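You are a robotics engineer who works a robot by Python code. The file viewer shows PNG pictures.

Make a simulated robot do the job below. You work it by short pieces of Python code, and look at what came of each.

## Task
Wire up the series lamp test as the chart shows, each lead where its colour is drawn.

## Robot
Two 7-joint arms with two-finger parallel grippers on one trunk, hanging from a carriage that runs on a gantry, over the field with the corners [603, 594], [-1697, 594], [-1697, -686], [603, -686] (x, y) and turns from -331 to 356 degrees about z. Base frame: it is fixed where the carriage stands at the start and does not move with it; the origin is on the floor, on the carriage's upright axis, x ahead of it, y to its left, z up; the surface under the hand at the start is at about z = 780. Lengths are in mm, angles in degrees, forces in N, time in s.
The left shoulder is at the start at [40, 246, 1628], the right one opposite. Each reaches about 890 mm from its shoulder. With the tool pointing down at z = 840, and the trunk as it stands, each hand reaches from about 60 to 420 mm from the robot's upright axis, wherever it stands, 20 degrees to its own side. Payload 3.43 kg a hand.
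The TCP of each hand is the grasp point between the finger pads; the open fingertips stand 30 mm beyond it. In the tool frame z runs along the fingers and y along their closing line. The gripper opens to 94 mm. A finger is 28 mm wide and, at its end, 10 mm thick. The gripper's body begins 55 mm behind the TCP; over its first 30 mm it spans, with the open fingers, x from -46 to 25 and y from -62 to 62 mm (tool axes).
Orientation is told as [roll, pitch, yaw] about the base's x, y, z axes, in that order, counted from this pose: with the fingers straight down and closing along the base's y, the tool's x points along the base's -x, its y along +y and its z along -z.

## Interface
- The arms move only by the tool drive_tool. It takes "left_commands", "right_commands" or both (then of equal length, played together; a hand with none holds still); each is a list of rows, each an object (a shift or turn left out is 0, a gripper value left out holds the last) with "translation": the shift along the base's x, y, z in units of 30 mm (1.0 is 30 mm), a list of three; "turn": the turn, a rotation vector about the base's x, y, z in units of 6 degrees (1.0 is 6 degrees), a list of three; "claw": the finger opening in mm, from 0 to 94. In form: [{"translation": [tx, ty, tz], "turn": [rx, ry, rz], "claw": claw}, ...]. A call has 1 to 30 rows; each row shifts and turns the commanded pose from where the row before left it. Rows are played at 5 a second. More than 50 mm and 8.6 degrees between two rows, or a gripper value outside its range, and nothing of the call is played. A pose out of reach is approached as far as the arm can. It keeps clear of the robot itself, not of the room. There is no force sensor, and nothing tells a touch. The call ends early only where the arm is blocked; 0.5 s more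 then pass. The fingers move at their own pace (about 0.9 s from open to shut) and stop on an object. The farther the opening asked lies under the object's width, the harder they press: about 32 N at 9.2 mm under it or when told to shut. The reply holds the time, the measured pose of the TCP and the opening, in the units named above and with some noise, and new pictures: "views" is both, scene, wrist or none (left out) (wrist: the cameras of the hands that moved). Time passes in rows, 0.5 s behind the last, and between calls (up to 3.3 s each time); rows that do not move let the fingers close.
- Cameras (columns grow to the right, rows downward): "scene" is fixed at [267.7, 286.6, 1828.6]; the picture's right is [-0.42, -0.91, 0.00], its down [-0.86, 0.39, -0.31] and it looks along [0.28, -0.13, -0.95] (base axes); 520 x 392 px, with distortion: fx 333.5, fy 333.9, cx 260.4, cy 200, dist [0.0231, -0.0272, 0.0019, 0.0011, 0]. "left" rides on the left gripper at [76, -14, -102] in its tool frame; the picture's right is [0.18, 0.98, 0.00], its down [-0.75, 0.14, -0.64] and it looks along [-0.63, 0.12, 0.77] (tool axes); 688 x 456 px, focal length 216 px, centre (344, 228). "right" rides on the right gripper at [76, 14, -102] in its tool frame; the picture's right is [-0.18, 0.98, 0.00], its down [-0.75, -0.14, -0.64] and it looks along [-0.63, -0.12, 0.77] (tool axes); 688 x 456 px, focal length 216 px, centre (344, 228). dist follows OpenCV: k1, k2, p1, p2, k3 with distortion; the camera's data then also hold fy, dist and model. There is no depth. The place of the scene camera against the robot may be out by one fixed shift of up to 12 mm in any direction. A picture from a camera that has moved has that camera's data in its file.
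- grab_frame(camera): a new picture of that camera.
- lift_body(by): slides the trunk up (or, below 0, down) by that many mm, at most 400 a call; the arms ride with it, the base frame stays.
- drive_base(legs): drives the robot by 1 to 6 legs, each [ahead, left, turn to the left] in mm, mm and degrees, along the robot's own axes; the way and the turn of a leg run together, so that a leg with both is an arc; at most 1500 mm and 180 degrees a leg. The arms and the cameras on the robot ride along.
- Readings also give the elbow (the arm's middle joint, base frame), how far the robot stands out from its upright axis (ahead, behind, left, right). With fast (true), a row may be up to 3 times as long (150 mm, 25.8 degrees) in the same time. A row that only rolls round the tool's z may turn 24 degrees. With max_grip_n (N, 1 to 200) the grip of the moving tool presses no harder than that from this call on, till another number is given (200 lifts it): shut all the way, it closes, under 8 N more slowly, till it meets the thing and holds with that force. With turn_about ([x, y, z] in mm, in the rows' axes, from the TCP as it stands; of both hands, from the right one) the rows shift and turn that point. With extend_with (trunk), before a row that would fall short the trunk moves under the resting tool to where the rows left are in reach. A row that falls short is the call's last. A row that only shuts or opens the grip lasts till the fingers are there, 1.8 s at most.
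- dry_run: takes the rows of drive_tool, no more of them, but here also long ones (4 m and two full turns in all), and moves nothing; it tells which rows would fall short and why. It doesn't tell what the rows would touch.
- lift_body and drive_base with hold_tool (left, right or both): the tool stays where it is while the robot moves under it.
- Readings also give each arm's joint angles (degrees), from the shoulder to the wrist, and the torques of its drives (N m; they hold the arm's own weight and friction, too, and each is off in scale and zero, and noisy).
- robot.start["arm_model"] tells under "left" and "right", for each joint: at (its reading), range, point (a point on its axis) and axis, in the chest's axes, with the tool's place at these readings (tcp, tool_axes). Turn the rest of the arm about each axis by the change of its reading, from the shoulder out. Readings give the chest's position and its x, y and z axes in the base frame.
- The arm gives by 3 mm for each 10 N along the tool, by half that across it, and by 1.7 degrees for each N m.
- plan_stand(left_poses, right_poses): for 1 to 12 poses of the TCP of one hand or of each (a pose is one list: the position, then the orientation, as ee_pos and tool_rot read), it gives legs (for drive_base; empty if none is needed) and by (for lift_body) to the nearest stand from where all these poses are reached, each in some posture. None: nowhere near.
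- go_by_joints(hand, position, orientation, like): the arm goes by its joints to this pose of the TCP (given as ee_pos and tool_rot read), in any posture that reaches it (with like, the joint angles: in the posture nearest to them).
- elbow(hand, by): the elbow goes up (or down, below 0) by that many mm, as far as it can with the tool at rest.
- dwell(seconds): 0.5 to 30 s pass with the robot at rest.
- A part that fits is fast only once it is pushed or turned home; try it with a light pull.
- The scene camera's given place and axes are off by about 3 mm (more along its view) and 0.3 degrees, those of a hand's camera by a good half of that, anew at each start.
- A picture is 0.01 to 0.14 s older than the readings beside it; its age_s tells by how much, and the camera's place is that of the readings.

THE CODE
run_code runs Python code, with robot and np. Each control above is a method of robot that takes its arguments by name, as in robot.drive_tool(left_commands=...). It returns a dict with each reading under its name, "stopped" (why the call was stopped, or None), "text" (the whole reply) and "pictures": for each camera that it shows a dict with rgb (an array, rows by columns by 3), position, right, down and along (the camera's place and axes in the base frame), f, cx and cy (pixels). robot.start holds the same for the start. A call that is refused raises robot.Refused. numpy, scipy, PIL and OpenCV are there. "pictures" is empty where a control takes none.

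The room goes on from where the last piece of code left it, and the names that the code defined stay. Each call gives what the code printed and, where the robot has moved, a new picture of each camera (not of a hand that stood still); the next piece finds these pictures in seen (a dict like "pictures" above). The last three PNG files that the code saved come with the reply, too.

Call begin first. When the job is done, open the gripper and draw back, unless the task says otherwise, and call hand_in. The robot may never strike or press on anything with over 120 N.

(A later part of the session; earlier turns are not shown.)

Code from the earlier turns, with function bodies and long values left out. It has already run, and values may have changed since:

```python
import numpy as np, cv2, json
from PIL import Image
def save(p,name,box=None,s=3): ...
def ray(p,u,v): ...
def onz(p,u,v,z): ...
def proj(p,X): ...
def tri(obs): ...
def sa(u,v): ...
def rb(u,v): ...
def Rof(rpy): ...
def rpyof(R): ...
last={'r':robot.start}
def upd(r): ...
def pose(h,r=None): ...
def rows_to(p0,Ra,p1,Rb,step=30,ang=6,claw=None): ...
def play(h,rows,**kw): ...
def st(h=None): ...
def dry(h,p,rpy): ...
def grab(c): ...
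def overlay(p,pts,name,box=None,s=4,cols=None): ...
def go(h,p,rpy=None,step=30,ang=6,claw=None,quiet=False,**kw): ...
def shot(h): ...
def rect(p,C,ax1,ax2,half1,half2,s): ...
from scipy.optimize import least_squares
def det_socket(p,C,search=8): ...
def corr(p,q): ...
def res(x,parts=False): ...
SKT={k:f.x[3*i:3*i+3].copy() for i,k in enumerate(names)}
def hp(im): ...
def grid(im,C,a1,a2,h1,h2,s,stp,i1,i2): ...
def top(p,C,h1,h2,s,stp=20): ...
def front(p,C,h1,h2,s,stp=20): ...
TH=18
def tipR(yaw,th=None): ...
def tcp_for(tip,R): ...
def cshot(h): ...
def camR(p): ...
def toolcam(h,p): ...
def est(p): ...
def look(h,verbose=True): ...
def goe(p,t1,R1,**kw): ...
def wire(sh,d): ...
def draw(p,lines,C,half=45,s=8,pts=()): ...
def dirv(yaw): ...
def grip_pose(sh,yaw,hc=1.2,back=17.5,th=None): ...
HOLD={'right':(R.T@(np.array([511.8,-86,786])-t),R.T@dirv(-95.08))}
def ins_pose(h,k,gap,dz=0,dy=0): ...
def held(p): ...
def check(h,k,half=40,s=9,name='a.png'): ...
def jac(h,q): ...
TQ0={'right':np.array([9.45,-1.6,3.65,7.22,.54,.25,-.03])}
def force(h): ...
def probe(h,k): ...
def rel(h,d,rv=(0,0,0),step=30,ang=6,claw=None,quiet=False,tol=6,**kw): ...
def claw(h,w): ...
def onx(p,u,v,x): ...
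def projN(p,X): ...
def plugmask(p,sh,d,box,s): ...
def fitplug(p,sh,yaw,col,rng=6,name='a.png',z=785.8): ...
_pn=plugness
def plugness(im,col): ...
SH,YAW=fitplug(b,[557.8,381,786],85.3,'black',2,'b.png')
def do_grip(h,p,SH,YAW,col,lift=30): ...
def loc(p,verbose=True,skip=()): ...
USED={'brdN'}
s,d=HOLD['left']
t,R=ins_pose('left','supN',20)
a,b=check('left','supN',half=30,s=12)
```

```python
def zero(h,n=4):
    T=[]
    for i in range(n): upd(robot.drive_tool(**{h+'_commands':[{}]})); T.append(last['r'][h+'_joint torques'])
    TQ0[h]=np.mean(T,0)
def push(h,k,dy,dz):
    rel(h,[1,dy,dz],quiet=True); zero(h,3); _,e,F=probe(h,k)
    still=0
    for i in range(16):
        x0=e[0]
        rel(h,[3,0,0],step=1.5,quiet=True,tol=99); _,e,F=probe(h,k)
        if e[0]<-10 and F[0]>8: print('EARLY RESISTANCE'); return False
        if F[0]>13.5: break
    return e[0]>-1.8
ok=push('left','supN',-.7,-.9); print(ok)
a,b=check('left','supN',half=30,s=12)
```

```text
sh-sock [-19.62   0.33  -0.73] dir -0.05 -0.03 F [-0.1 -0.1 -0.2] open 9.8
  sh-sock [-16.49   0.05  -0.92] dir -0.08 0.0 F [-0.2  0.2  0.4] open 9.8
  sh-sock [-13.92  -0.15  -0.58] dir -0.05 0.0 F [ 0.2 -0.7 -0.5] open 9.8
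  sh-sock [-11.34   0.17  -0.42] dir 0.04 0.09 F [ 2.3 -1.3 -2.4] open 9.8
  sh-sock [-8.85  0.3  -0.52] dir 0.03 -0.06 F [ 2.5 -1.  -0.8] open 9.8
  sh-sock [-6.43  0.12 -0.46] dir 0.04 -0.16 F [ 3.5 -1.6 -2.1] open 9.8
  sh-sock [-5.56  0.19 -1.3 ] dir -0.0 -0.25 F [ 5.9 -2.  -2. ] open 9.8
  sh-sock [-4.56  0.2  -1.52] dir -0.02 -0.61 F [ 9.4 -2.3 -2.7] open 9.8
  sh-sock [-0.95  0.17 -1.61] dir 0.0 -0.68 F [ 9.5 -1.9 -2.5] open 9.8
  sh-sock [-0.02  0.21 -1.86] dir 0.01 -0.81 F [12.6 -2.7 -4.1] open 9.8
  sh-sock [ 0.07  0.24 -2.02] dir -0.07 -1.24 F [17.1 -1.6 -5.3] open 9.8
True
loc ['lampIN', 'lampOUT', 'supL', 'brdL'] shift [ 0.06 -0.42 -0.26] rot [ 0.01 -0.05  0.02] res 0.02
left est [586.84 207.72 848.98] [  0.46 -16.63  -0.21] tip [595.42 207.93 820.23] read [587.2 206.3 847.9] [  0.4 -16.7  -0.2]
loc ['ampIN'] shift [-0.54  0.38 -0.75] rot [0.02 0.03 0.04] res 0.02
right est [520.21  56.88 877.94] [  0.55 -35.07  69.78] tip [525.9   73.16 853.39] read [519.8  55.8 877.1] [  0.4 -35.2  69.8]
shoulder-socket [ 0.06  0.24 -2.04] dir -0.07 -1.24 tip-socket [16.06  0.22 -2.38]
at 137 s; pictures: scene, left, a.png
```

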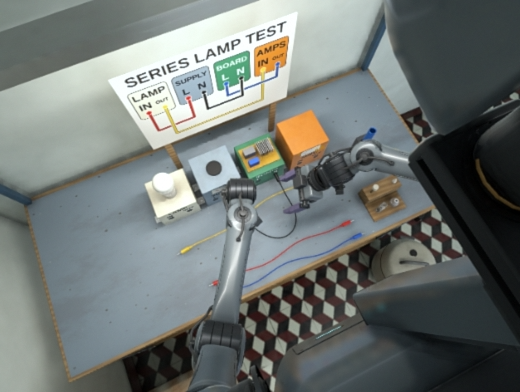

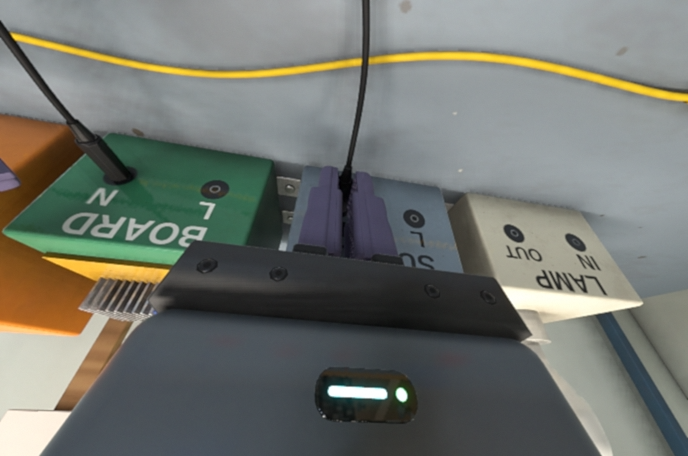

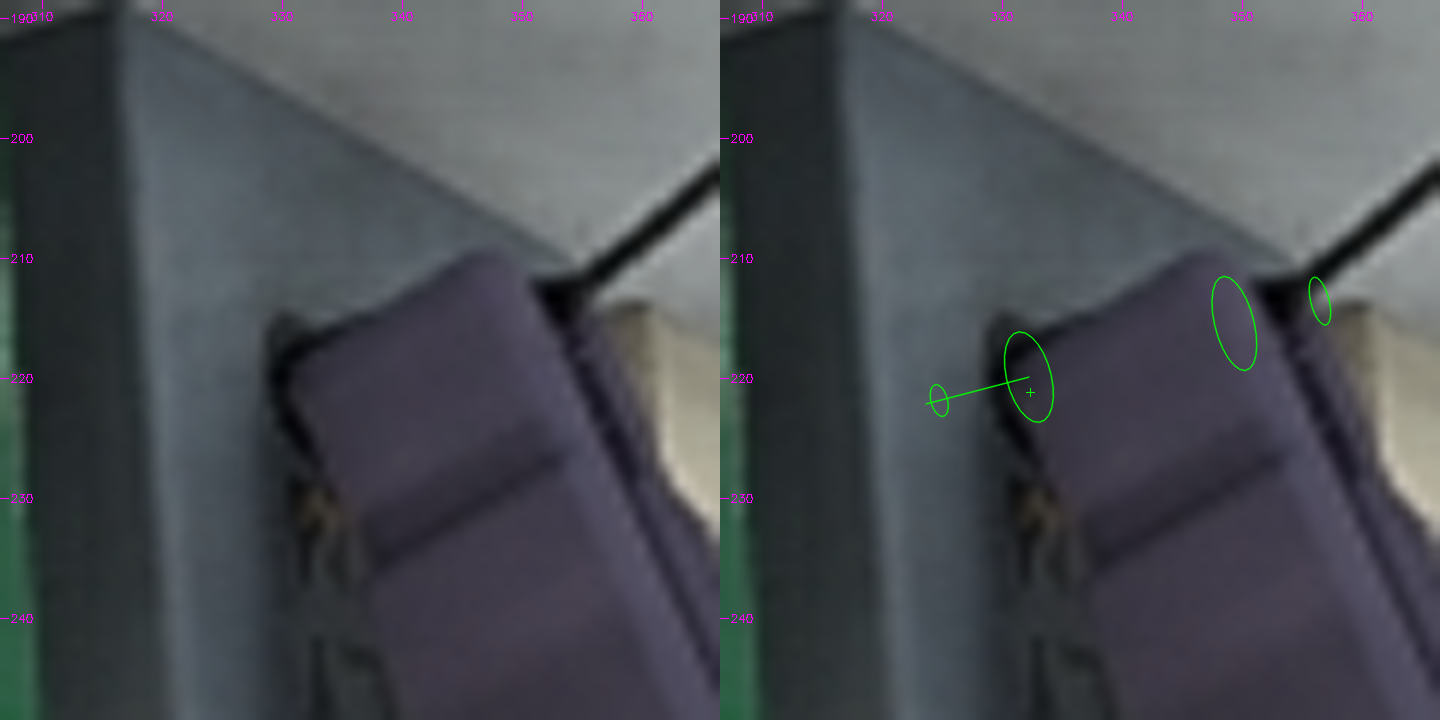

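```python
def finish(h,k,F0=None):
    _,e0,F=probe(h,k)
    rel(h,[-max(0,F[0]*.75-1),0,.5],step=2.5,quiet=True,tol=99); _,e,F=probe(h,k)
    for i in range(6):
        if F[0]<-1.5: break
        rel(h,[-2,0,0],step=2,quiet=True,tol=99); _,e,F=probe(h,k)
    print('pull test: moved',(e[0]-e0[0]).round(2),'at',F[0].round(1))
    rel(h,[9,0,0],step=2.5,quiet=True,tol=99); _,e,F=probe(h,k)
    for i in range(3):
        if F[0]>9: break
        rel(h,[3,0,0],step=2.5,quiet=True,tol=99); _,e,F=probe(h,k)
    rel(h,[-max(0,F[0]*.75),0,0],step=2.5,quiet=True,tol=99); probe(h,k)
    claw(h,26); USED.add(k)
    rel(h,[-12,0,35],step=10)
    a=look(h);b=look('left' if h=='right' else 'right')
    Image.fromarray(np.hstack([draw(p,wire(SKT[k],[1,0,0]),SKT[k]-[15,0,0],36,10) for p in(a,b)])).save('a.png')
    return a,b
a,b=finish('left','supN')
```

```text
sh-sock [ 0.06  0.26 -2.06] dir -0.08 -1.25 F [17.1 -1.6 -5.3] open 9.8
  sh-sock [-0.07  0.28 -0.7 ] dir -0.01 -0.01 F [-2.1 -0.9  3.2] open 9.8
pull test: moved -0.13 at -2.1
  sh-sock [ 0.12  0.2  -1.15] dir -0.0 -0.67 F [11.1 -1.9 -3.9] open 9.8
  sh-sock [-0.03  0.21 -0.84] dir -0.02 0.01 F [-1.3 -1.6  1.1] open 9.8
left opening 25.9
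left [573.4, 208.3, 885.4] [0.3, -18.0, 0.0] open 25.9 q [6.6, 3.9, -36.8, 84.5, 13.3, -72.8, 24.0] elb [213.7, 398.7, 1111.4]
loc ['lampIN', 'lampOUT', 'supL'] shift [-0.88 -0.57 -0.04] rot [0.03 0.03 0.06] res 0.12
left est [572.69 207.47 885.01] [  0.25 -17.94  -0.05] tip [581.93 207.59 856.47] read [573.4 208.2 885.2] [  0.2 -18.   -0.1]
loc ['ampIN'] shift [-0.58  0.31 -0.84] rot [0.02 0.03 0.04] res 0.02
right est [519.46  56.72 877.35] [  0.44 -35.06  69.88] tip [525.17  72.98 852.8 ] read [519.3  57.2 876.6] [  0.5 -35.2  69.9]
at 145 s; pictures: scene, left, a.png
```

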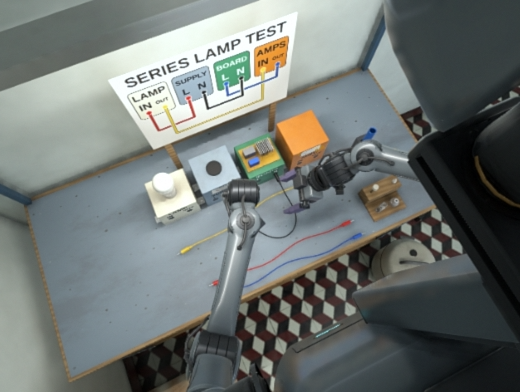

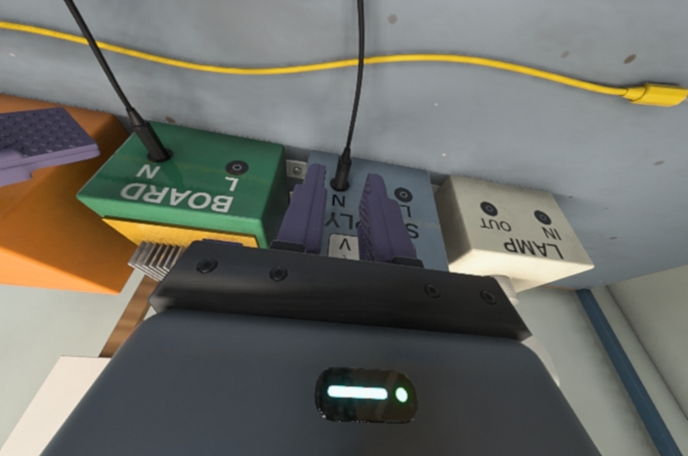

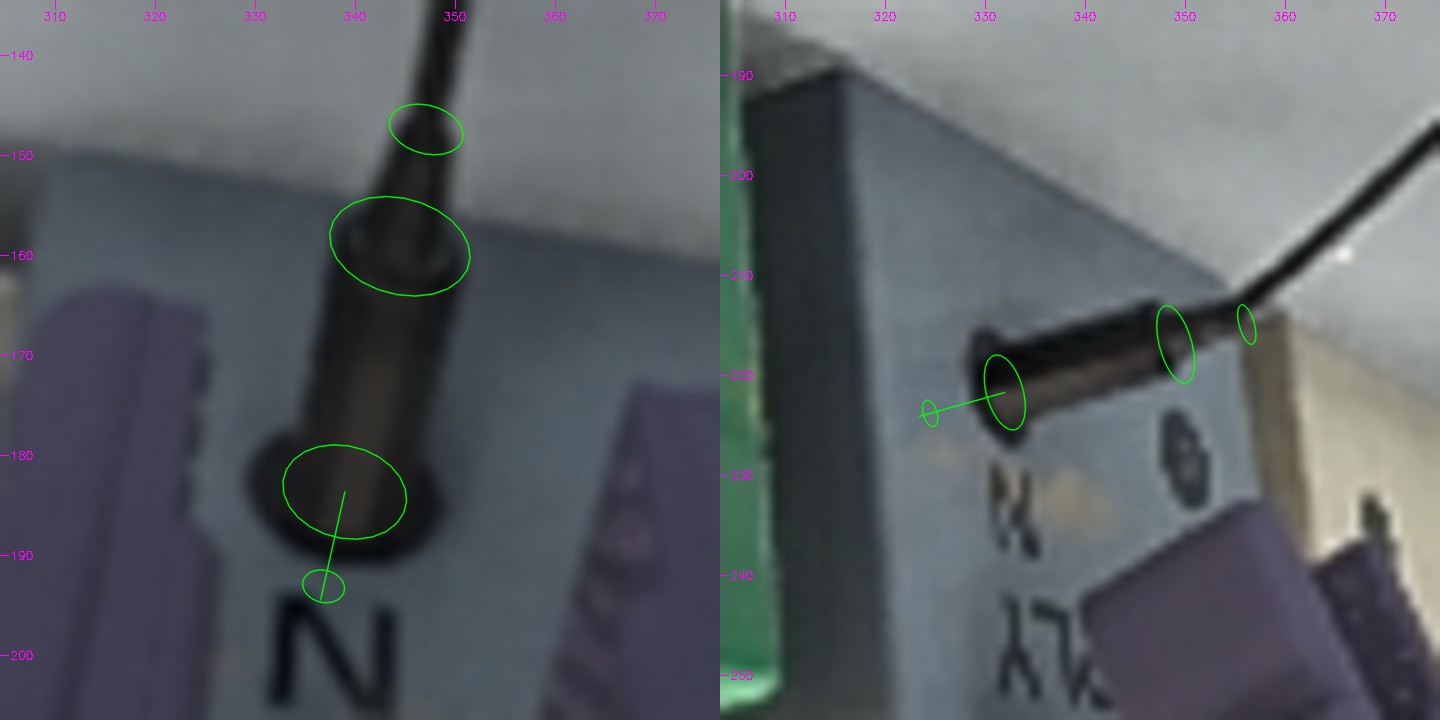

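```python
go('left',[500,400,910],[0,-20,0])
go('right',[515,0,900],[0,-30,30],claw=30)
go('right',[550,-100,870],[0,-25,0])
a=look('right'); SH,YAW=fitplug(a,[576,-138,786],-83,'yellow',6,'a.png')
Image.fromarray(top(a,[560,-100,786],110,70,5,10)).save('b.png')
```

```text
left [500.9, 399.8, 909.4] [-0.4, -19.7, -0.1] open 25.9 q [-17.7, 4.2, 0.4, 109.0, -12.2, -71.2, 13.8] elb [75.2, 418.1, 1111.5]
right [513.8, 1.4, 901.3] [-0.2, -29.9, 30.0] open 29.7 q [6.5, 39.9, -47.0, 104.4, -24.1, -46.1, 52.1] elb [201.4, -294.9, 1173.6]
right [551.3, -100.4, 870.5] [0.0, -24.9, -0.2] open 29.7 q [4.4, 37.6, -36.8, 95.0, -24.0, -52.5, 68.7] elb [195.8, -287.0, 1166.3]
loc ['brdL', 'ampIN'] shift [-0.23  0.54  0.43] rot [-0.01  0.05  0.01] res 0.01
right est [550.21 -99.49 869.57] [ -0.03 -24.82  -0.11] tip [562.8  -99.53 842.35] read [550.1 -99.4 870.7] [ -0.  -24.9  -0.1]
plug [ 576.65 -136.64  785.8 ] -82.83 fill 0.93
at 150 s; pictures: scene, right, left, a.png, b.png
```

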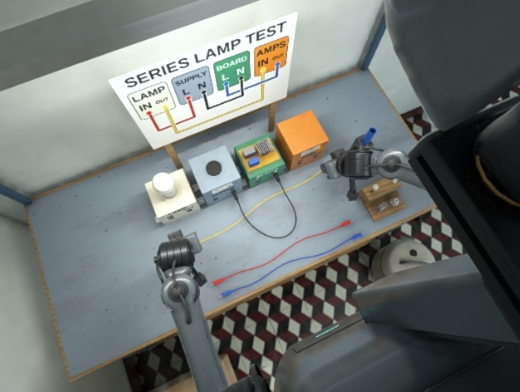

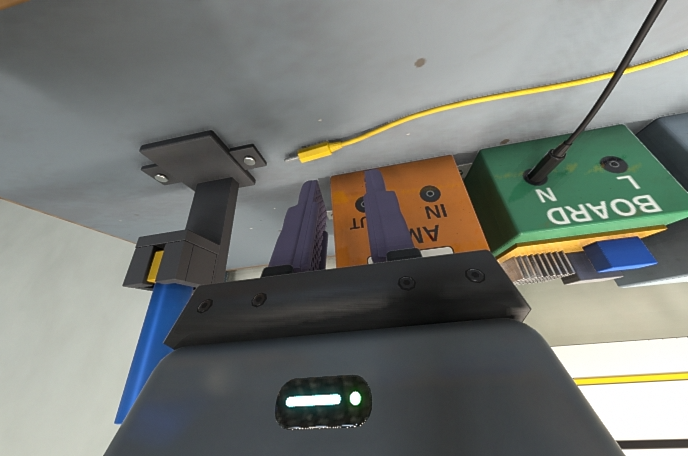

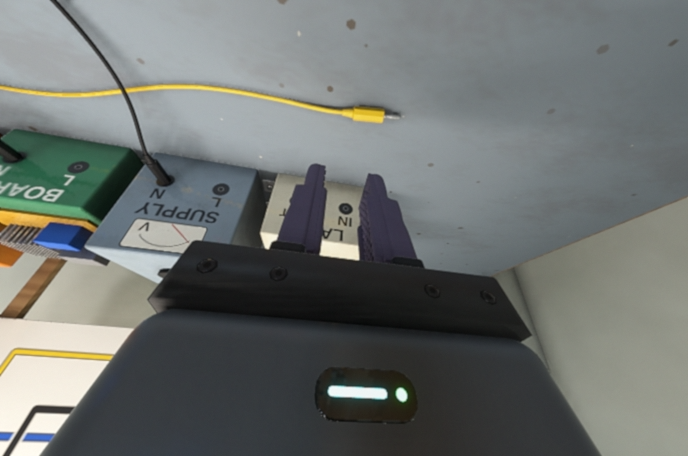

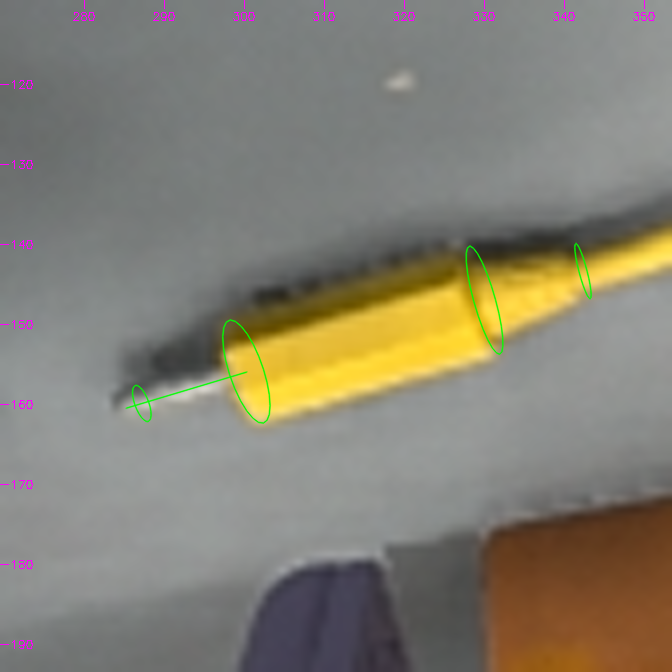

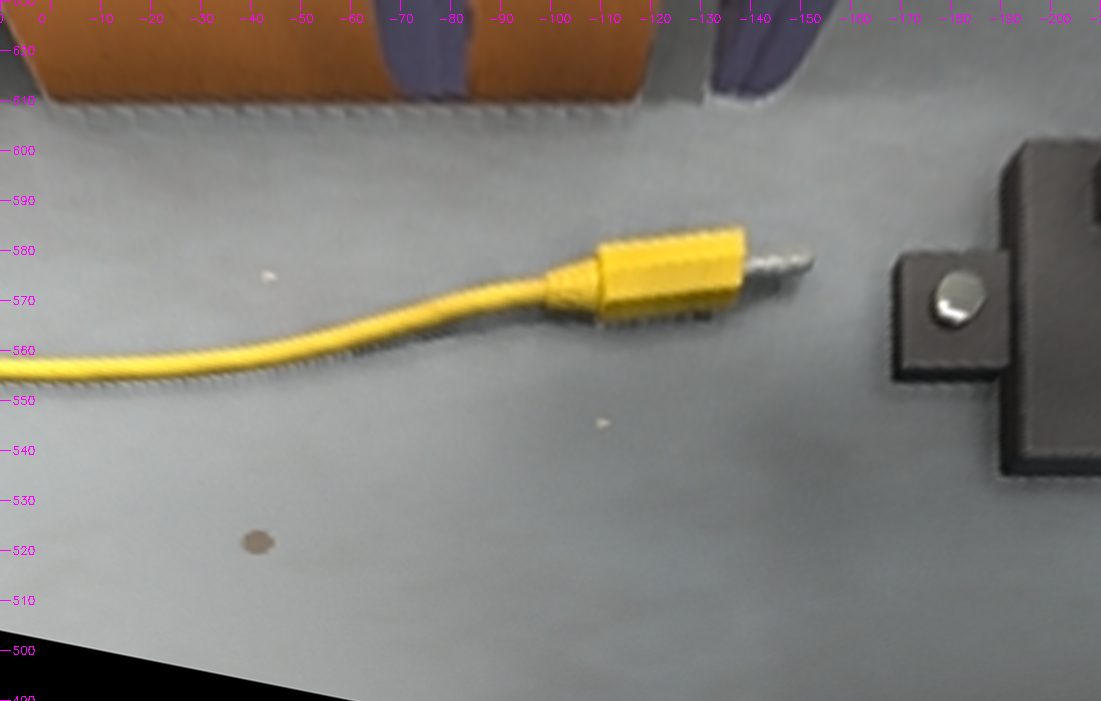

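```python
claw('right',0)
R=tipR(0,28); tip=np.array([584.5+12.36,-115,782+6.57]); t=tcp_for(tip,R)
a=look('right'); goe(a,t+[-8,0,35],R,step=12)
a=look('right'); goe(a,t+[0,0,14],R,step=8)
a=look('right'); goe(a,t,R,step=5)
a=look('right'); i0=overlay(a,[],None,(280,110,420,230),5)
rel('right',[-45,0,0],step=6)
rel('right',[5,0,0],quiet=True); rel('right',[5,0,40],step=15,claw=26)
a=look('right'); Image.fromarray(np.hstack([i0,overlay(a,[],None,(280,90,420,210),5)])).save('a.png')
Image.fromarray(top(a,[540,-100,786],110,70,5,10)).save('b.png')
```

```text
right opening 0.1
loc ['brdL', 'ampIN'] shift [-0.32  0.46  0.51] rot [-0.    0.06  0.02] res 0.02
right est [550.12 -99.45 869.55] [ -0.02 -24.82  -0.11] tip [562.71 -99.48 842.33] read [550.  -99.4 870.7] [ -0.  -24.9  -0.1]
right [573.7, -115.9, 849.3] [0.0, -28.3, 0.0] open 0.1 q [6.7, 37.3, -39.8, 88.2, -16.5, -46.0, 63.4] elb [201.8, -283.4, 1166.8]
loc ['ampIN', 'ampOUT'] shift [-0.17  0.13 -0.06] rot [0.01 0.01 0.02] res 0.04
right est [ 574.33 -116.09  849.88] [ -0.07 -28.13   0.02] tip [ 588.47 -116.11  823.43] read [ 573.3 -116.1  849.3] [ -0.1 -28.3  -0. ]
right [581.6, -114.5, 828.9] [-0.1, -28.3, 0.0] open 0.1 q [8.5, 34.9, -41.4, 82.7, -14.3, -43.5, 61.2] elb [214.3, -272.9, 1162.1]
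loc ['ampIN', 'ampOUT'] shift [-0.19 -0.07  0.18] rot [-0.    0.    0.01] res 0.03
right est [ 582.66 -114.24  829.24] [ -0.03 -28.19   0.02] tip [ 596.84 -114.25  802.8 ] read [ 581.6 -114.1  828.8] [ -0.1 -28.3  -0. ]
right [583.3, -115.4, 814.3] [0.2, -27.8, -0.3] open 0.1 q [9.0, 33.6, -42.0, 79.4, -13.6, -41.7, 60.3] elb [215.9, -263.8, 1159.0]
loc ['ampIN', 'ampOUT'] shift [-0.87  1.14 -0.4 ] rot [0.04 0.06 0.  ] res 0.05
right est [ 582.73 -114.79  815.34] [  0.09 -27.85  -0.17] tip [ 596.74 -114.79  788.81] read [ 583.3 -115.5  814.5] [  0.2 -27.8  -0.2]
right [537.8, -115.4, 814.0] [0.1, -27.8, -0.2] open 0.1 q [3.6, 37.9, -44.0, 86.8, -9.3, -42.8, 61.6] elb [183.8, -286.6, 1166.4]
right [546.9, -115.8, 854.3] [0.1, -27.8, -0.2] open 26.0 q [3.2, 39.8, -39.6, 93.4, -15.7, -47.5, 64.8] elb [187.8, -297.2, 1172.3]
loc ['brdL', 'ampIN'] shift [-0.37  1.04  0.51] rot [-0.    0.08  0.02] res 0.03
right est [ 548.62 -114.93  854.57] [  0.2  -27.82  -0.18] tip [ 562.62 -114.87  828.04] read [ 546.8 -115.5  854. ] [  0.2 -27.8  -0.2]
at 159 s; pictures: scene, right, a.png, b.png
```

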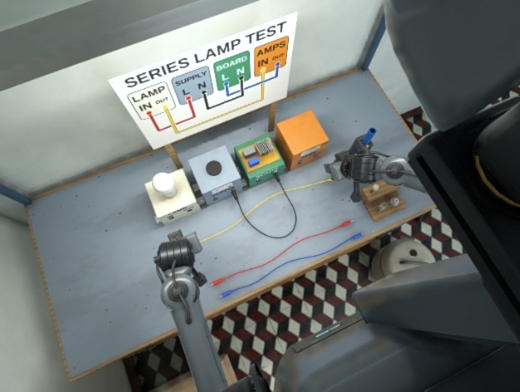

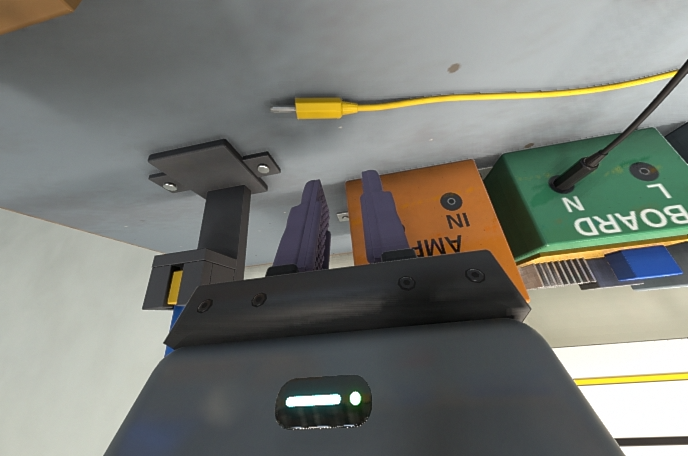

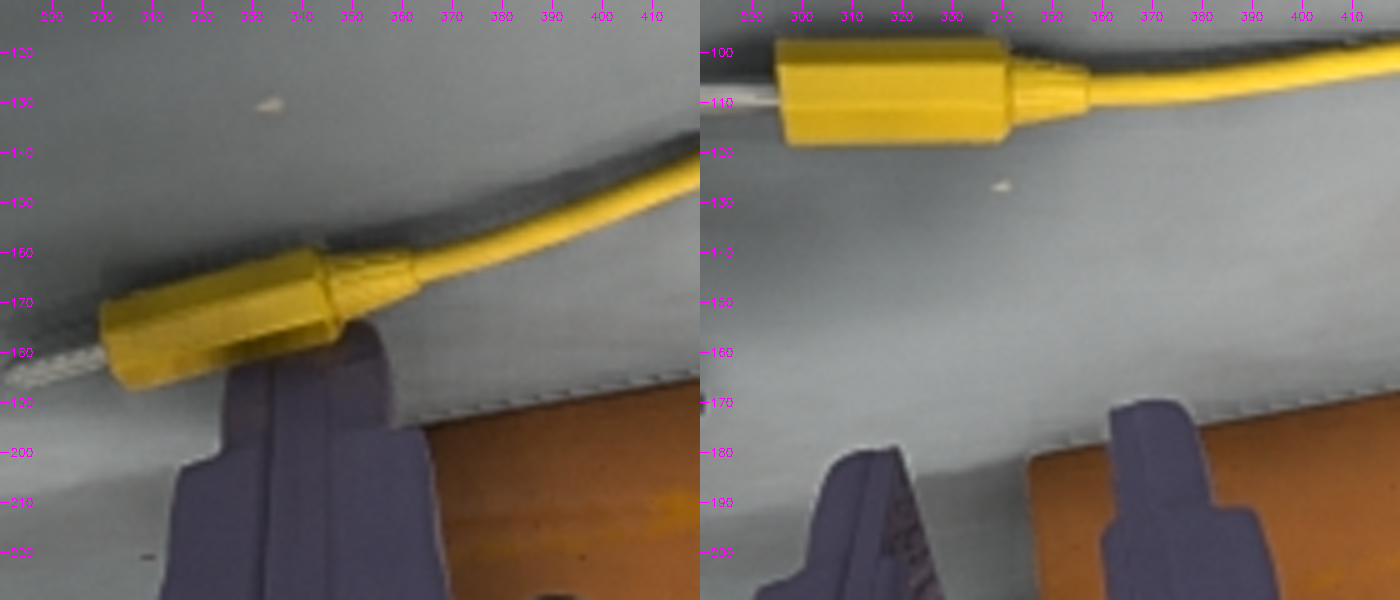

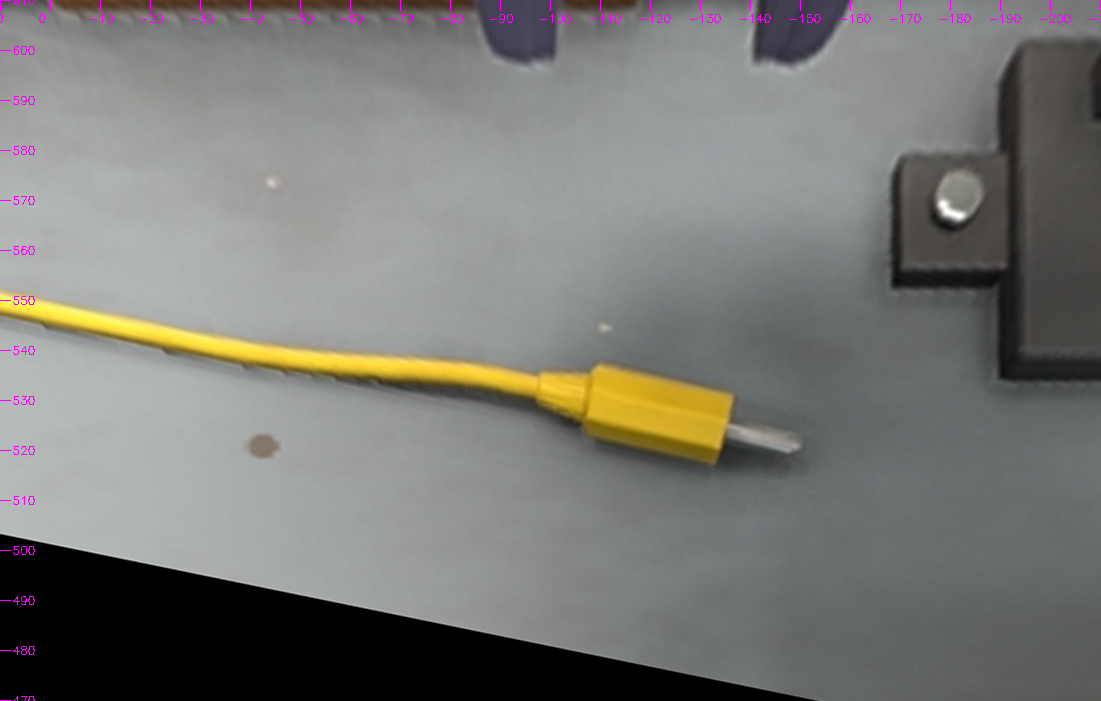

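```python
SH,YAW=fitplug(a,[524,-135,786],-103,'yellow',4,None)
def hover(h,SH,YAW,col,via=True):
    t,R=grip_pose(SH,YAW)
    r=go(h,t+[0,0,35],rpyof(R),step=20,claw=24)
    if not r['ok']: raise SystemExit
    a=look(h); SH,YAW=fitplug(a,SH,YAW,col,4,'a.png')
    t,R=grip_pose(SH,YAW); goe(a,t+[0,0,13],R,step=8)
    a=look(h); SH,YAW=fitplug(a,SH,YAW,col,2,'b.png')
    return a,SH,YAW
go('right',[520,-90,880],[0,-20,-50])
a,SH,YAW=hover('right',SH,YAW,'yellow')
```

```text
plug [ 524.14 -134.7   785.8 ] -102.87 fill 0.95
right [521.2, -89.6, 880.3] [-0.2, -19.9, -49.7] open 26.0 q [-0.5, 24.1, -31.4, 97.0, -2.0, -81.4, 85.9] elb [171.6, -219.0, 1127.3]
right [528.9, -109.3, 849.6] [0.0, -17.8, -103.3] open 23.7 q [6.0, 13.0, -26.7, 80.0, 19.7, -90.7, 108.0] elb [210.4, -162.4, 1117.4]
loc ['ampOUT'] shift [-2.08 -0.52 -0.6 ] rot [-0.03 -0.08 -0.02] res 0.04
right est [ 528.83 -108.72  849.39] [   0.02  -17.94 -103.16] tip [ 526.73 -117.71  820.85] read [ 529.4 -109.3  849.8] [   0.1  -17.8 -103.1]
plug [ 524.24 -134.79  785.8 ] -102.79 fill 0.93
right [530.8, -110.7, 827.4] [0.1, -17.8, -102.6] open 23.7 q [6.8, 11.5, -26.1, 74.9, 19.2, -86.7, 107.5] elb [215.2, -150.2, 1115.4]
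loc ['ampOUT'] shift [-1.27 -0.61 -0.18] rot [-0.02 -0.04 -0.  ] res 0.02
right est [ 530.51 -110.05  826.96] [  -0.08  -17.89 -102.63] tip [ 528.46 -119.03  798.41] read [ 530.6 -110.6  827.4] [   0.1  -17.8 -102.6]
plug [ 524.35 -134.53  785.8 ] -103.17 fill 0.91
at 165 s; pictures: scene, right, a.png, b.png
```

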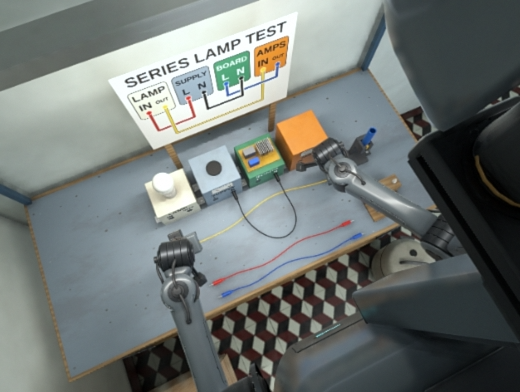

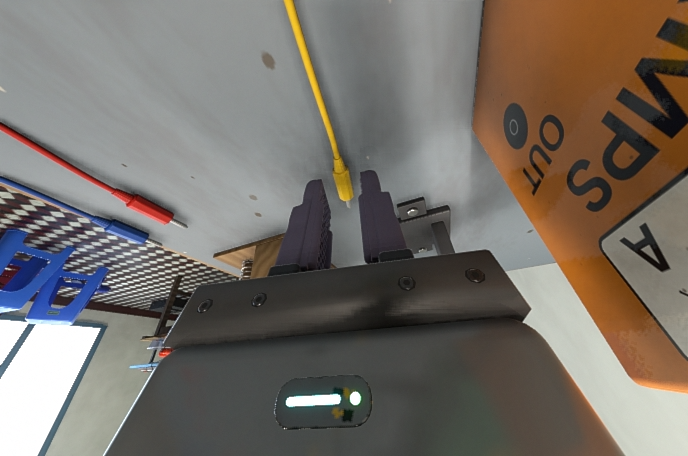

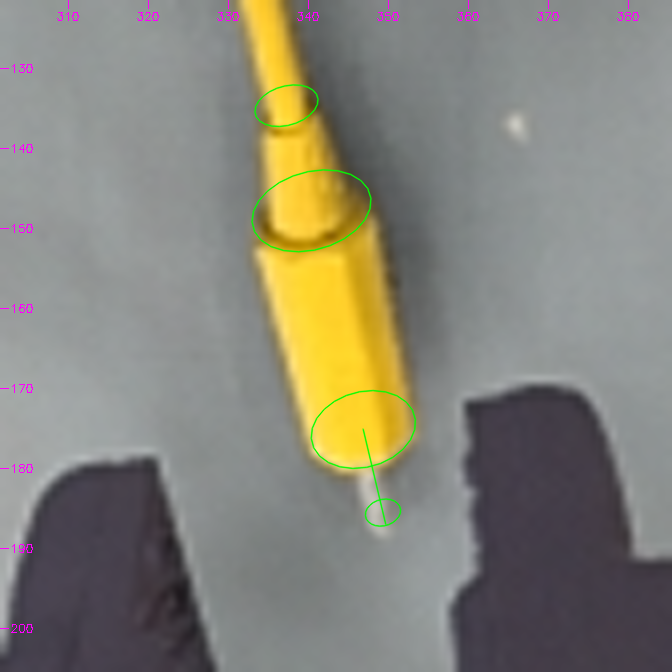

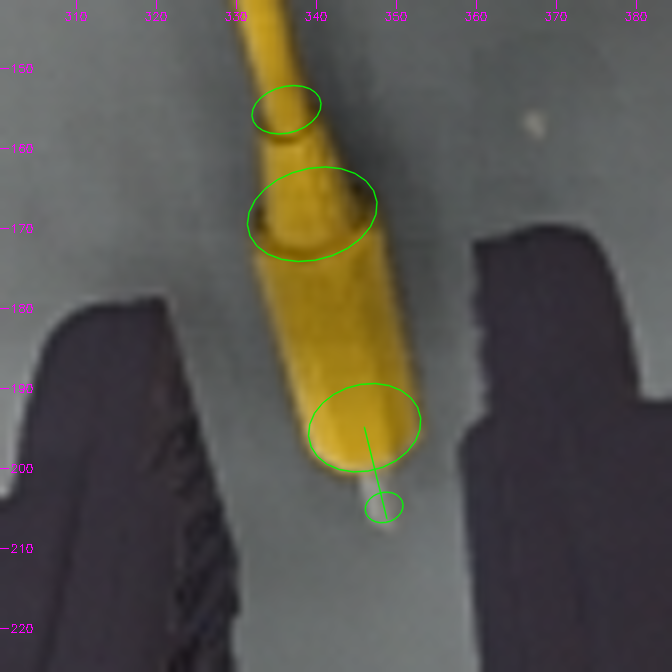

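```python
c0,c1,c2=do_grip('right',a,SH,YAW,'yellow')
assert 8.5<last['r']['right_opening']<11.5
go('right',[520,-70,858],[0,-TH,-55],step=15)
t,R=ins_pose('right','ampIN',42)
go('right',t,rpyof(R),step=15)
go('left',[500,250,900],[0,-28,-35],claw=94); go('left',[520,115,878],[0,-35,-70])
a,b=check('right','ampIN',name='b.png')
```

```text
right [530.3, -108.3, 814.3] [-0.1, -18.4, -103.0] open 23.7 q [7.6, 10.5, -26.7, 71.6, 19.5, -84.9, 108.2] elb [219.4, -147.3, 1115.2]
loc ['ampOUT'] shift [-1.1   0.08 -0.9 ] rot [ 0.01 -0.04 -0.02] res 0.02
right est [ 530.38 -107.98  814.11] [  -0.08  -18.26 -103.15] tip [ 528.2  -117.12  785.62] read [ 530.2 -108.2  814.3] [   0.   -18.4 -103. ]
right opening 9.8
loc ['ampOUT'] shift [-1.1   0.07 -0.9 ] rot [ 0.01 -0.04 -0.02] res 0.02
right est [ 530.47 -108.09  814.1 ] [  -0.07  -18.25 -103.15] tip [ 528.3  -117.23  785.61] read [ 530.3 -108.2  814.3] [   0.   -18.4 -103. ]
in hand [-16.95   0.1   35.28] [-0.95  0.    0.31]
right [530.0, -108.3, 843.9] [-0.1, -18.4, -103.0] open 9.8 q [6.7, 12.8, -27.5, 78.4, 20.7, -90.2, 107.5] elb [216.8, -158.6, 1115.5]
loc ['ampOUT'] shift [-0.08 -0.48  0.36] rot [-0.02 -0.    0.01] res 0.01
right est [ 529.81 -108.34  844.22] [  -0.05  -18.4  -103.14] tip [ 527.63 -117.55  815.75] read [ 530.3 -108.4  844. ] [   0.   -18.4 -103. ]
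right [520.3, -68.8, 858.0] [0.1, -18.0, -55.1] open 9.8 q [1.5, 20.8, -33.4, 91.6, -1.0, -80.9, 90.8] elb [184.3, -198.7, 1122.4]
right [546.2, -28.7, 850.3] [0.1, -18.0, -0.1] open 9.8 q [6.3, 25.1, -35.4, 88.9, -27.7, -61.4, 65.5] elb [208.7, -220.3, 1133.5]
left [499.7, 250.4, 901.0] [0.2, -28.3, -34.8] open 94.0 q [-14.8, 6.6, -15.3, 104.2, -20.6, -59.4, 2.7] elb [92.8, 423.9, 1107.7]
left [519.6, 114.8, 877.4] [0.1, -35.0, -70.2] open 94.0 q [1.5, -0.8, -19.8, 81.2, -43.3, -50.4, -8.8] elb [185.8, 379.4, 1105.5]
loc ['brdL'] shift [-0.15  0.26  0.09] rot [ 0.    0.02 -0.  ] res 0.01
right est [546.01 -28.07 851.11] [  0.16 -18.02  -0.15] tip [555.3  -28.01 822.59] read [546.5 -28.4 850.5] [  0.1 -18.1  -0.1]
loc ['ampIN'] shift [-0.46 -0.24 -0.07] rot [ 0.01 -0.04 -0.  ] res 0.03
left est [520.2  113.25 877.32] [  0.01 -34.95 -70.24] tip [526.02  97.07 852.73] read [520.8 114.8 877.8] [  0.1 -35.  -70.2]
shoulder-socket [-41.35  -0.32   1.06] dir -0.1 -0.23 tip-socket [-25.35  -0.35   1.  ]
at 178 s; pictures: scene, right, left, a.png, b.png
```

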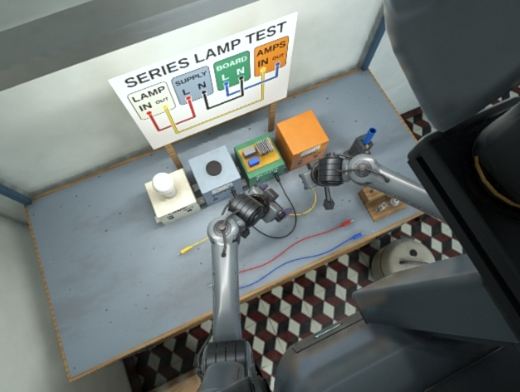

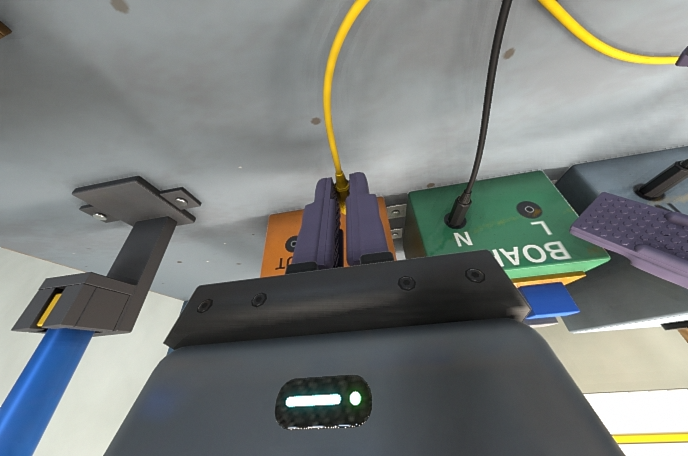

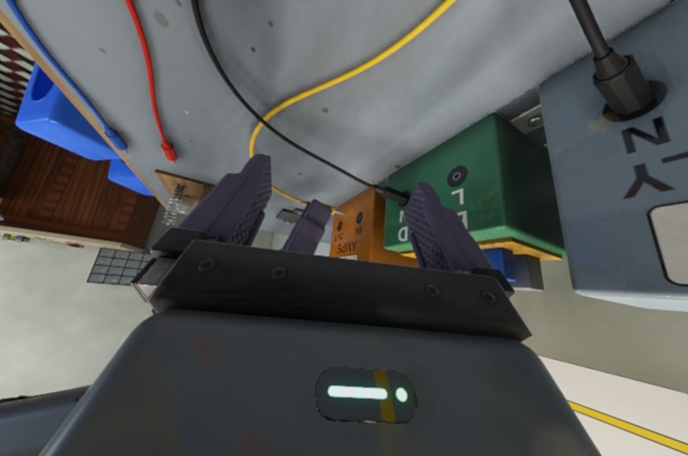

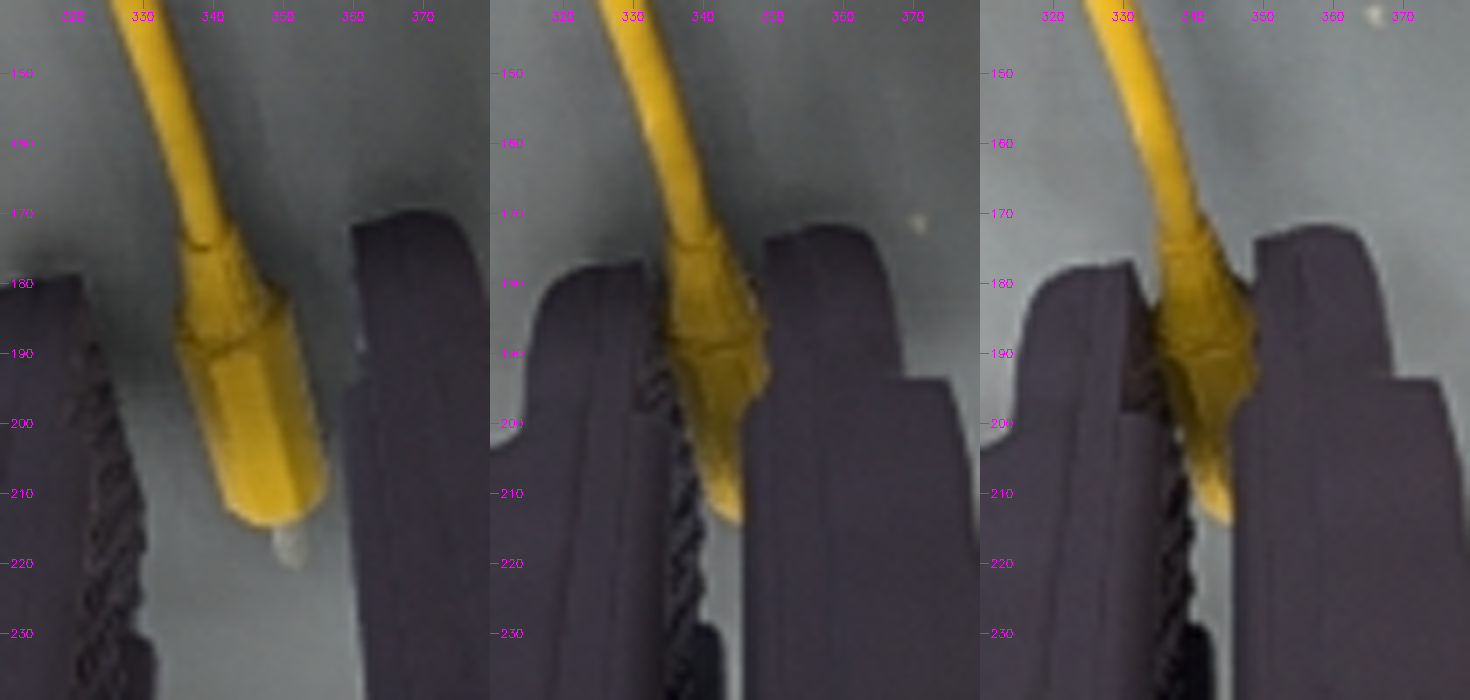

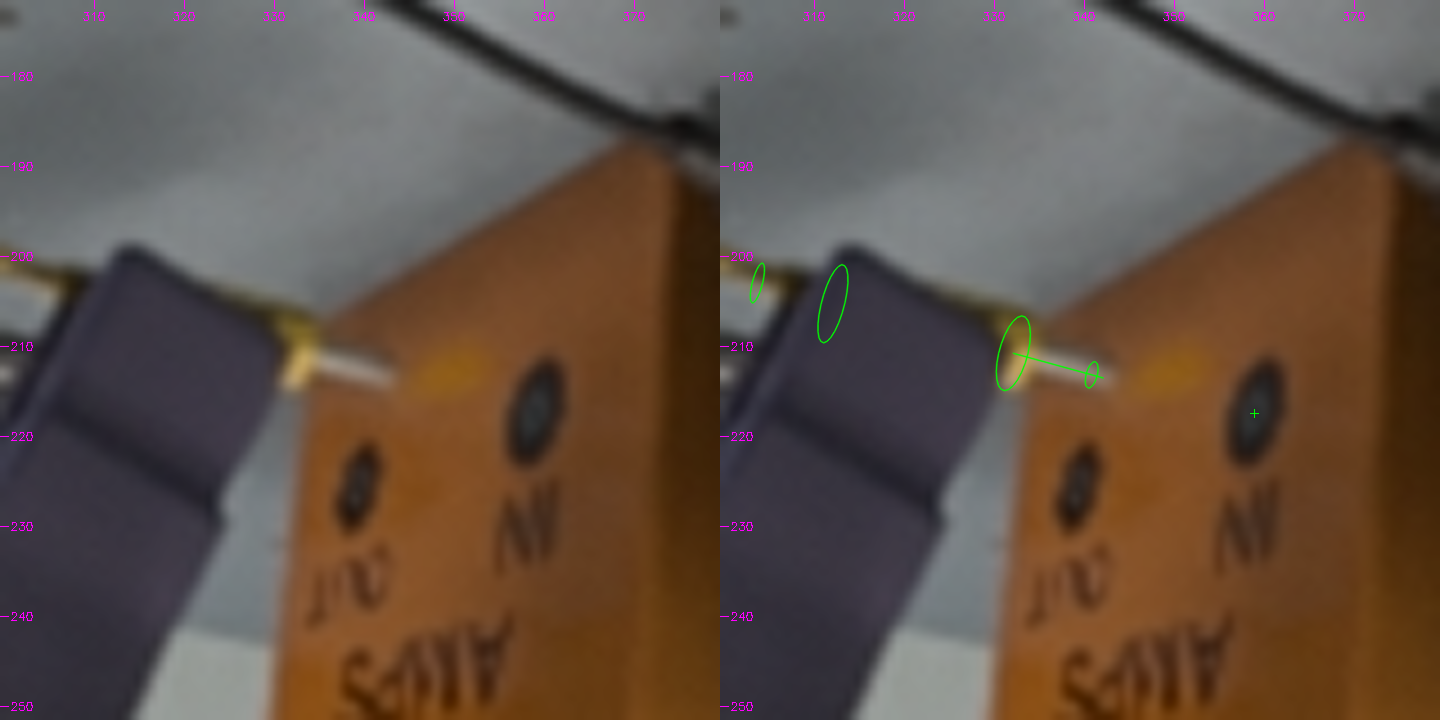

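```python
def adj(h,fwd,up):
    s,d=HOLD[h]; u=np.array([-d[2],0,d[0]]); HOLD[h]=(s+fwd*d+up*u,d)
adj('right',.4,-.4)
t,R=ins_pose('right','ampIN',20)
goe(a,t,R,step=8)
a,b=check('right','ampIN',half=24,s=15)
```

```text
right [567.0, -28.0, 849.8] [-0.2, -18.6, 0.0] open 9.8 q [9.1, 23.5, -35.5, 85.3, -27.4, -60.8, 64.3] elb [226.0, -216.5, 1133.2]
loc ['brdL', 'ampOUT'] shift [-0.35  0.12  0.22] rot [0.   0.01 0.01] res 0.01
right est [567.06 -26.81 849.79] [ -0.04 -18.52  -0.06] tip [576.58 -26.85 821.34] read [566.7 -27.8 849.8] [ -0.2 -18.6   0. ]
loc: no sockets
left est [520.75 113.53 877.4 ] [  0.03 -34.96 -70.2 ] tip [526.58  97.36 852.81] read [520.8 114.8 877.8] [  0.1 -35.  -70.2]
shoulder-socket [-19.66   0.85  -0.43] dir -0.07 0.26 tip-socket [-3.65  0.83 -0.35]
at 180 s; pictures: scene, right, a.png
```

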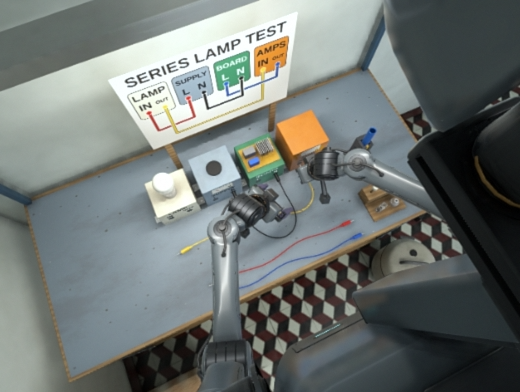

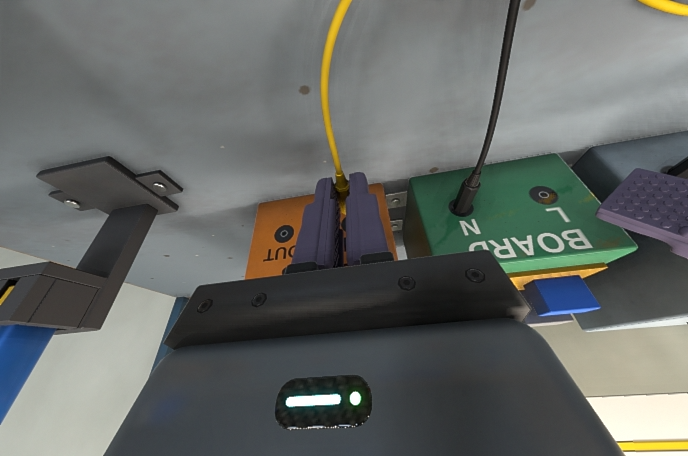

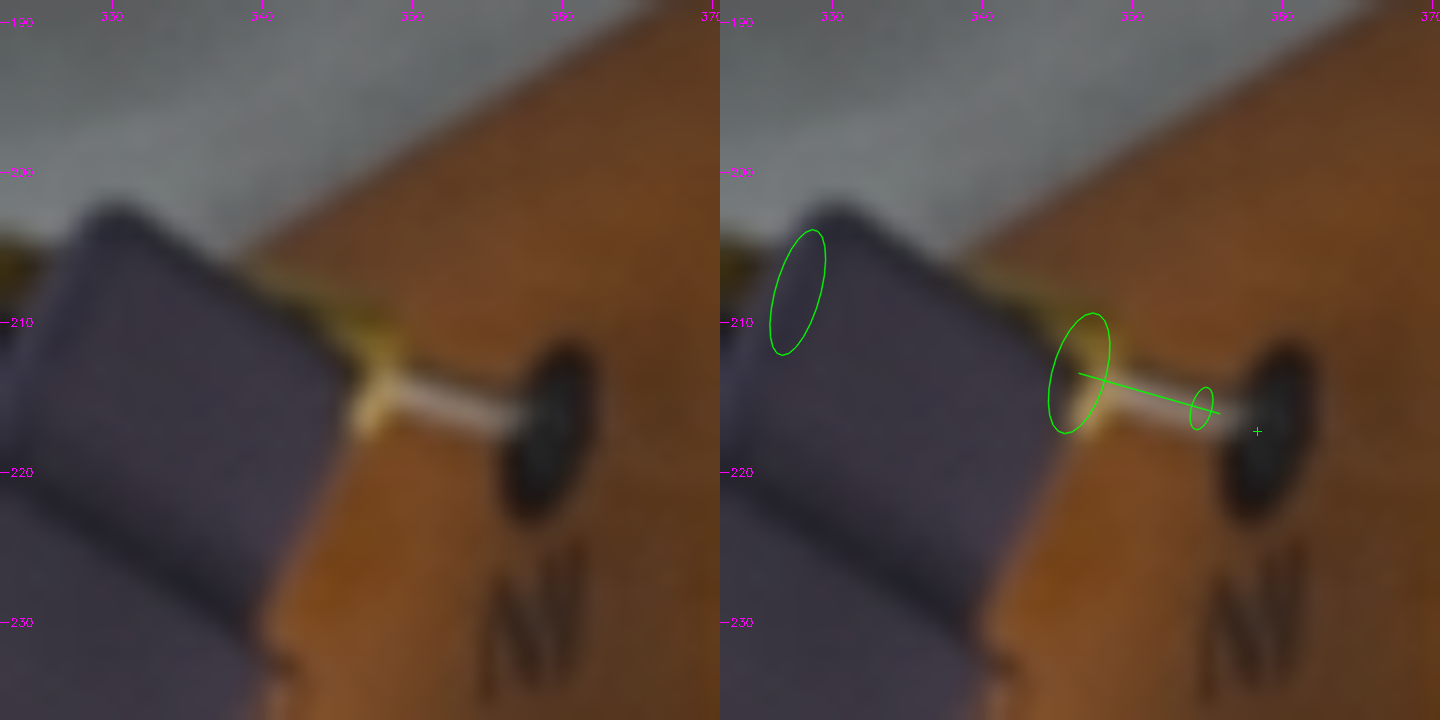

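```python
ok=push('right','ampIN',-.85,.6); print(ok)
if ok: a,b=finish('right','ampIN')
else: a,b=check('right','ampIN',half=24,s=15)
```

```text
sh-sock [-18.76  -0.04   0.35] dir -0.16 0.28 F [ 0.2 -0.  -0.4] open 9.8
  sh-sock [-16.07  -0.33   0.04] dir -0.11 0.27 F [-0.1 -0.1  0.3] open 9.8
  sh-sock [-13.04   0.21   0.42] dir -0.1 0.25 F [ 1.3 -0.6 -1.6] open 9.8
  sh-sock [-11.4    0.19   0.5 ] dir -0.08 0.08 F [ 2.4 -1.  -0.9] open 9.8
  sh-sock [-7.53  0.17  0.42] dir -0.1 0.16 F [ 2.2 -1.  -1. ] open 9.8
  sh-sock [-6.38  0.24  0.55] dir -0.15 -0.04 F [ 3.9 -0.7 -1.5] open 9.8
  sh-sock [-5.05  0.07 -0.2 ] dir -0.06 -0.2 F [ 6.4 -0.6 -1.8] open 9.8
  sh-sock [-4.19 -0.01 -1.15] dir 0.06 -0.66 F [ 9.  -0.8 -2. ] open 9.8
  sh-sock [-1.24  0.06 -1.37] dir -0.04 -0.75 F [ 9.1 -0.5 -1.7] open 9.8
  sh-sock [-0.28  0.06 -1.47] dir -0.0 -0.78 F [11.2 -0.4 -2.8] open 9.8
  sh-sock [-0.23  0.06 -1.69] dir 0.11 -1.15 F [14.2 -1.1 -2.9] open 9.8
True
  sh-sock [-0.23  0.09 -1.71] dir 0.12 -1.16 F [14.3 -1.  -3.1] open 9.8
  sh-sock [-0.17  0.09 -1.05] dir -0.12 -0.25 F [ 2.6 -0.3  2.4] open 9.8
  sh-sock [-0.21  0.03 -0.33] dir -0.15 -0.01 F [0.3 0.  2.4] open 9.8
  sh-sock [-0.29  0.07  0.87] dir -0.22 0.34 F [-2.1  0.1  2.6] open 9.8
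pull test: moved -0.06 at -2.1
  sh-sock [-0.01  0.1  -0.06] dir 0.04 -0.31 F [ 7.1 -0.6 -2.1] open 9.8
  sh-sock [ 0.2  -0.02 -0.66] dir 0.15 -0.82 F [11.9  0.1 -3.2] open 9.8
  sh-sock [-0.01  0.08 -0.49] dir -0.08 -0.12 F [ 1.4 -0.4  1.5] open 9.8
right opening 25.8
right [576.0, -28.5, 885.8] [0.0, -18.1, -0.1] open 25.8 q [8.6, 22.0, -29.0, 89.8, -36.3, -65.9, 67.1] elb [222.8, -207.0, 1132.0]
loc ['brdL', 'ampOUT'] shift [-0.43  0.65  0.81] rot [-0.    0.06  0.03] res 0.04
right est [575.85 -28.53 885.64] [  0.01 -18.17  -0.02] tip [585.21 -28.53 857.13] read [576.5 -28.4 885.8] [  0.  -18.1  -0.1]
loc: no sockets
left est [520.55 113.33 877.62] [  0.04 -34.96 -70.21] tip [526.39  97.16 853.03] read [518.7 114.2 877.8] [  0.  -34.8 -70.3]
at 201 s; pictures: scene, right, a.png
```

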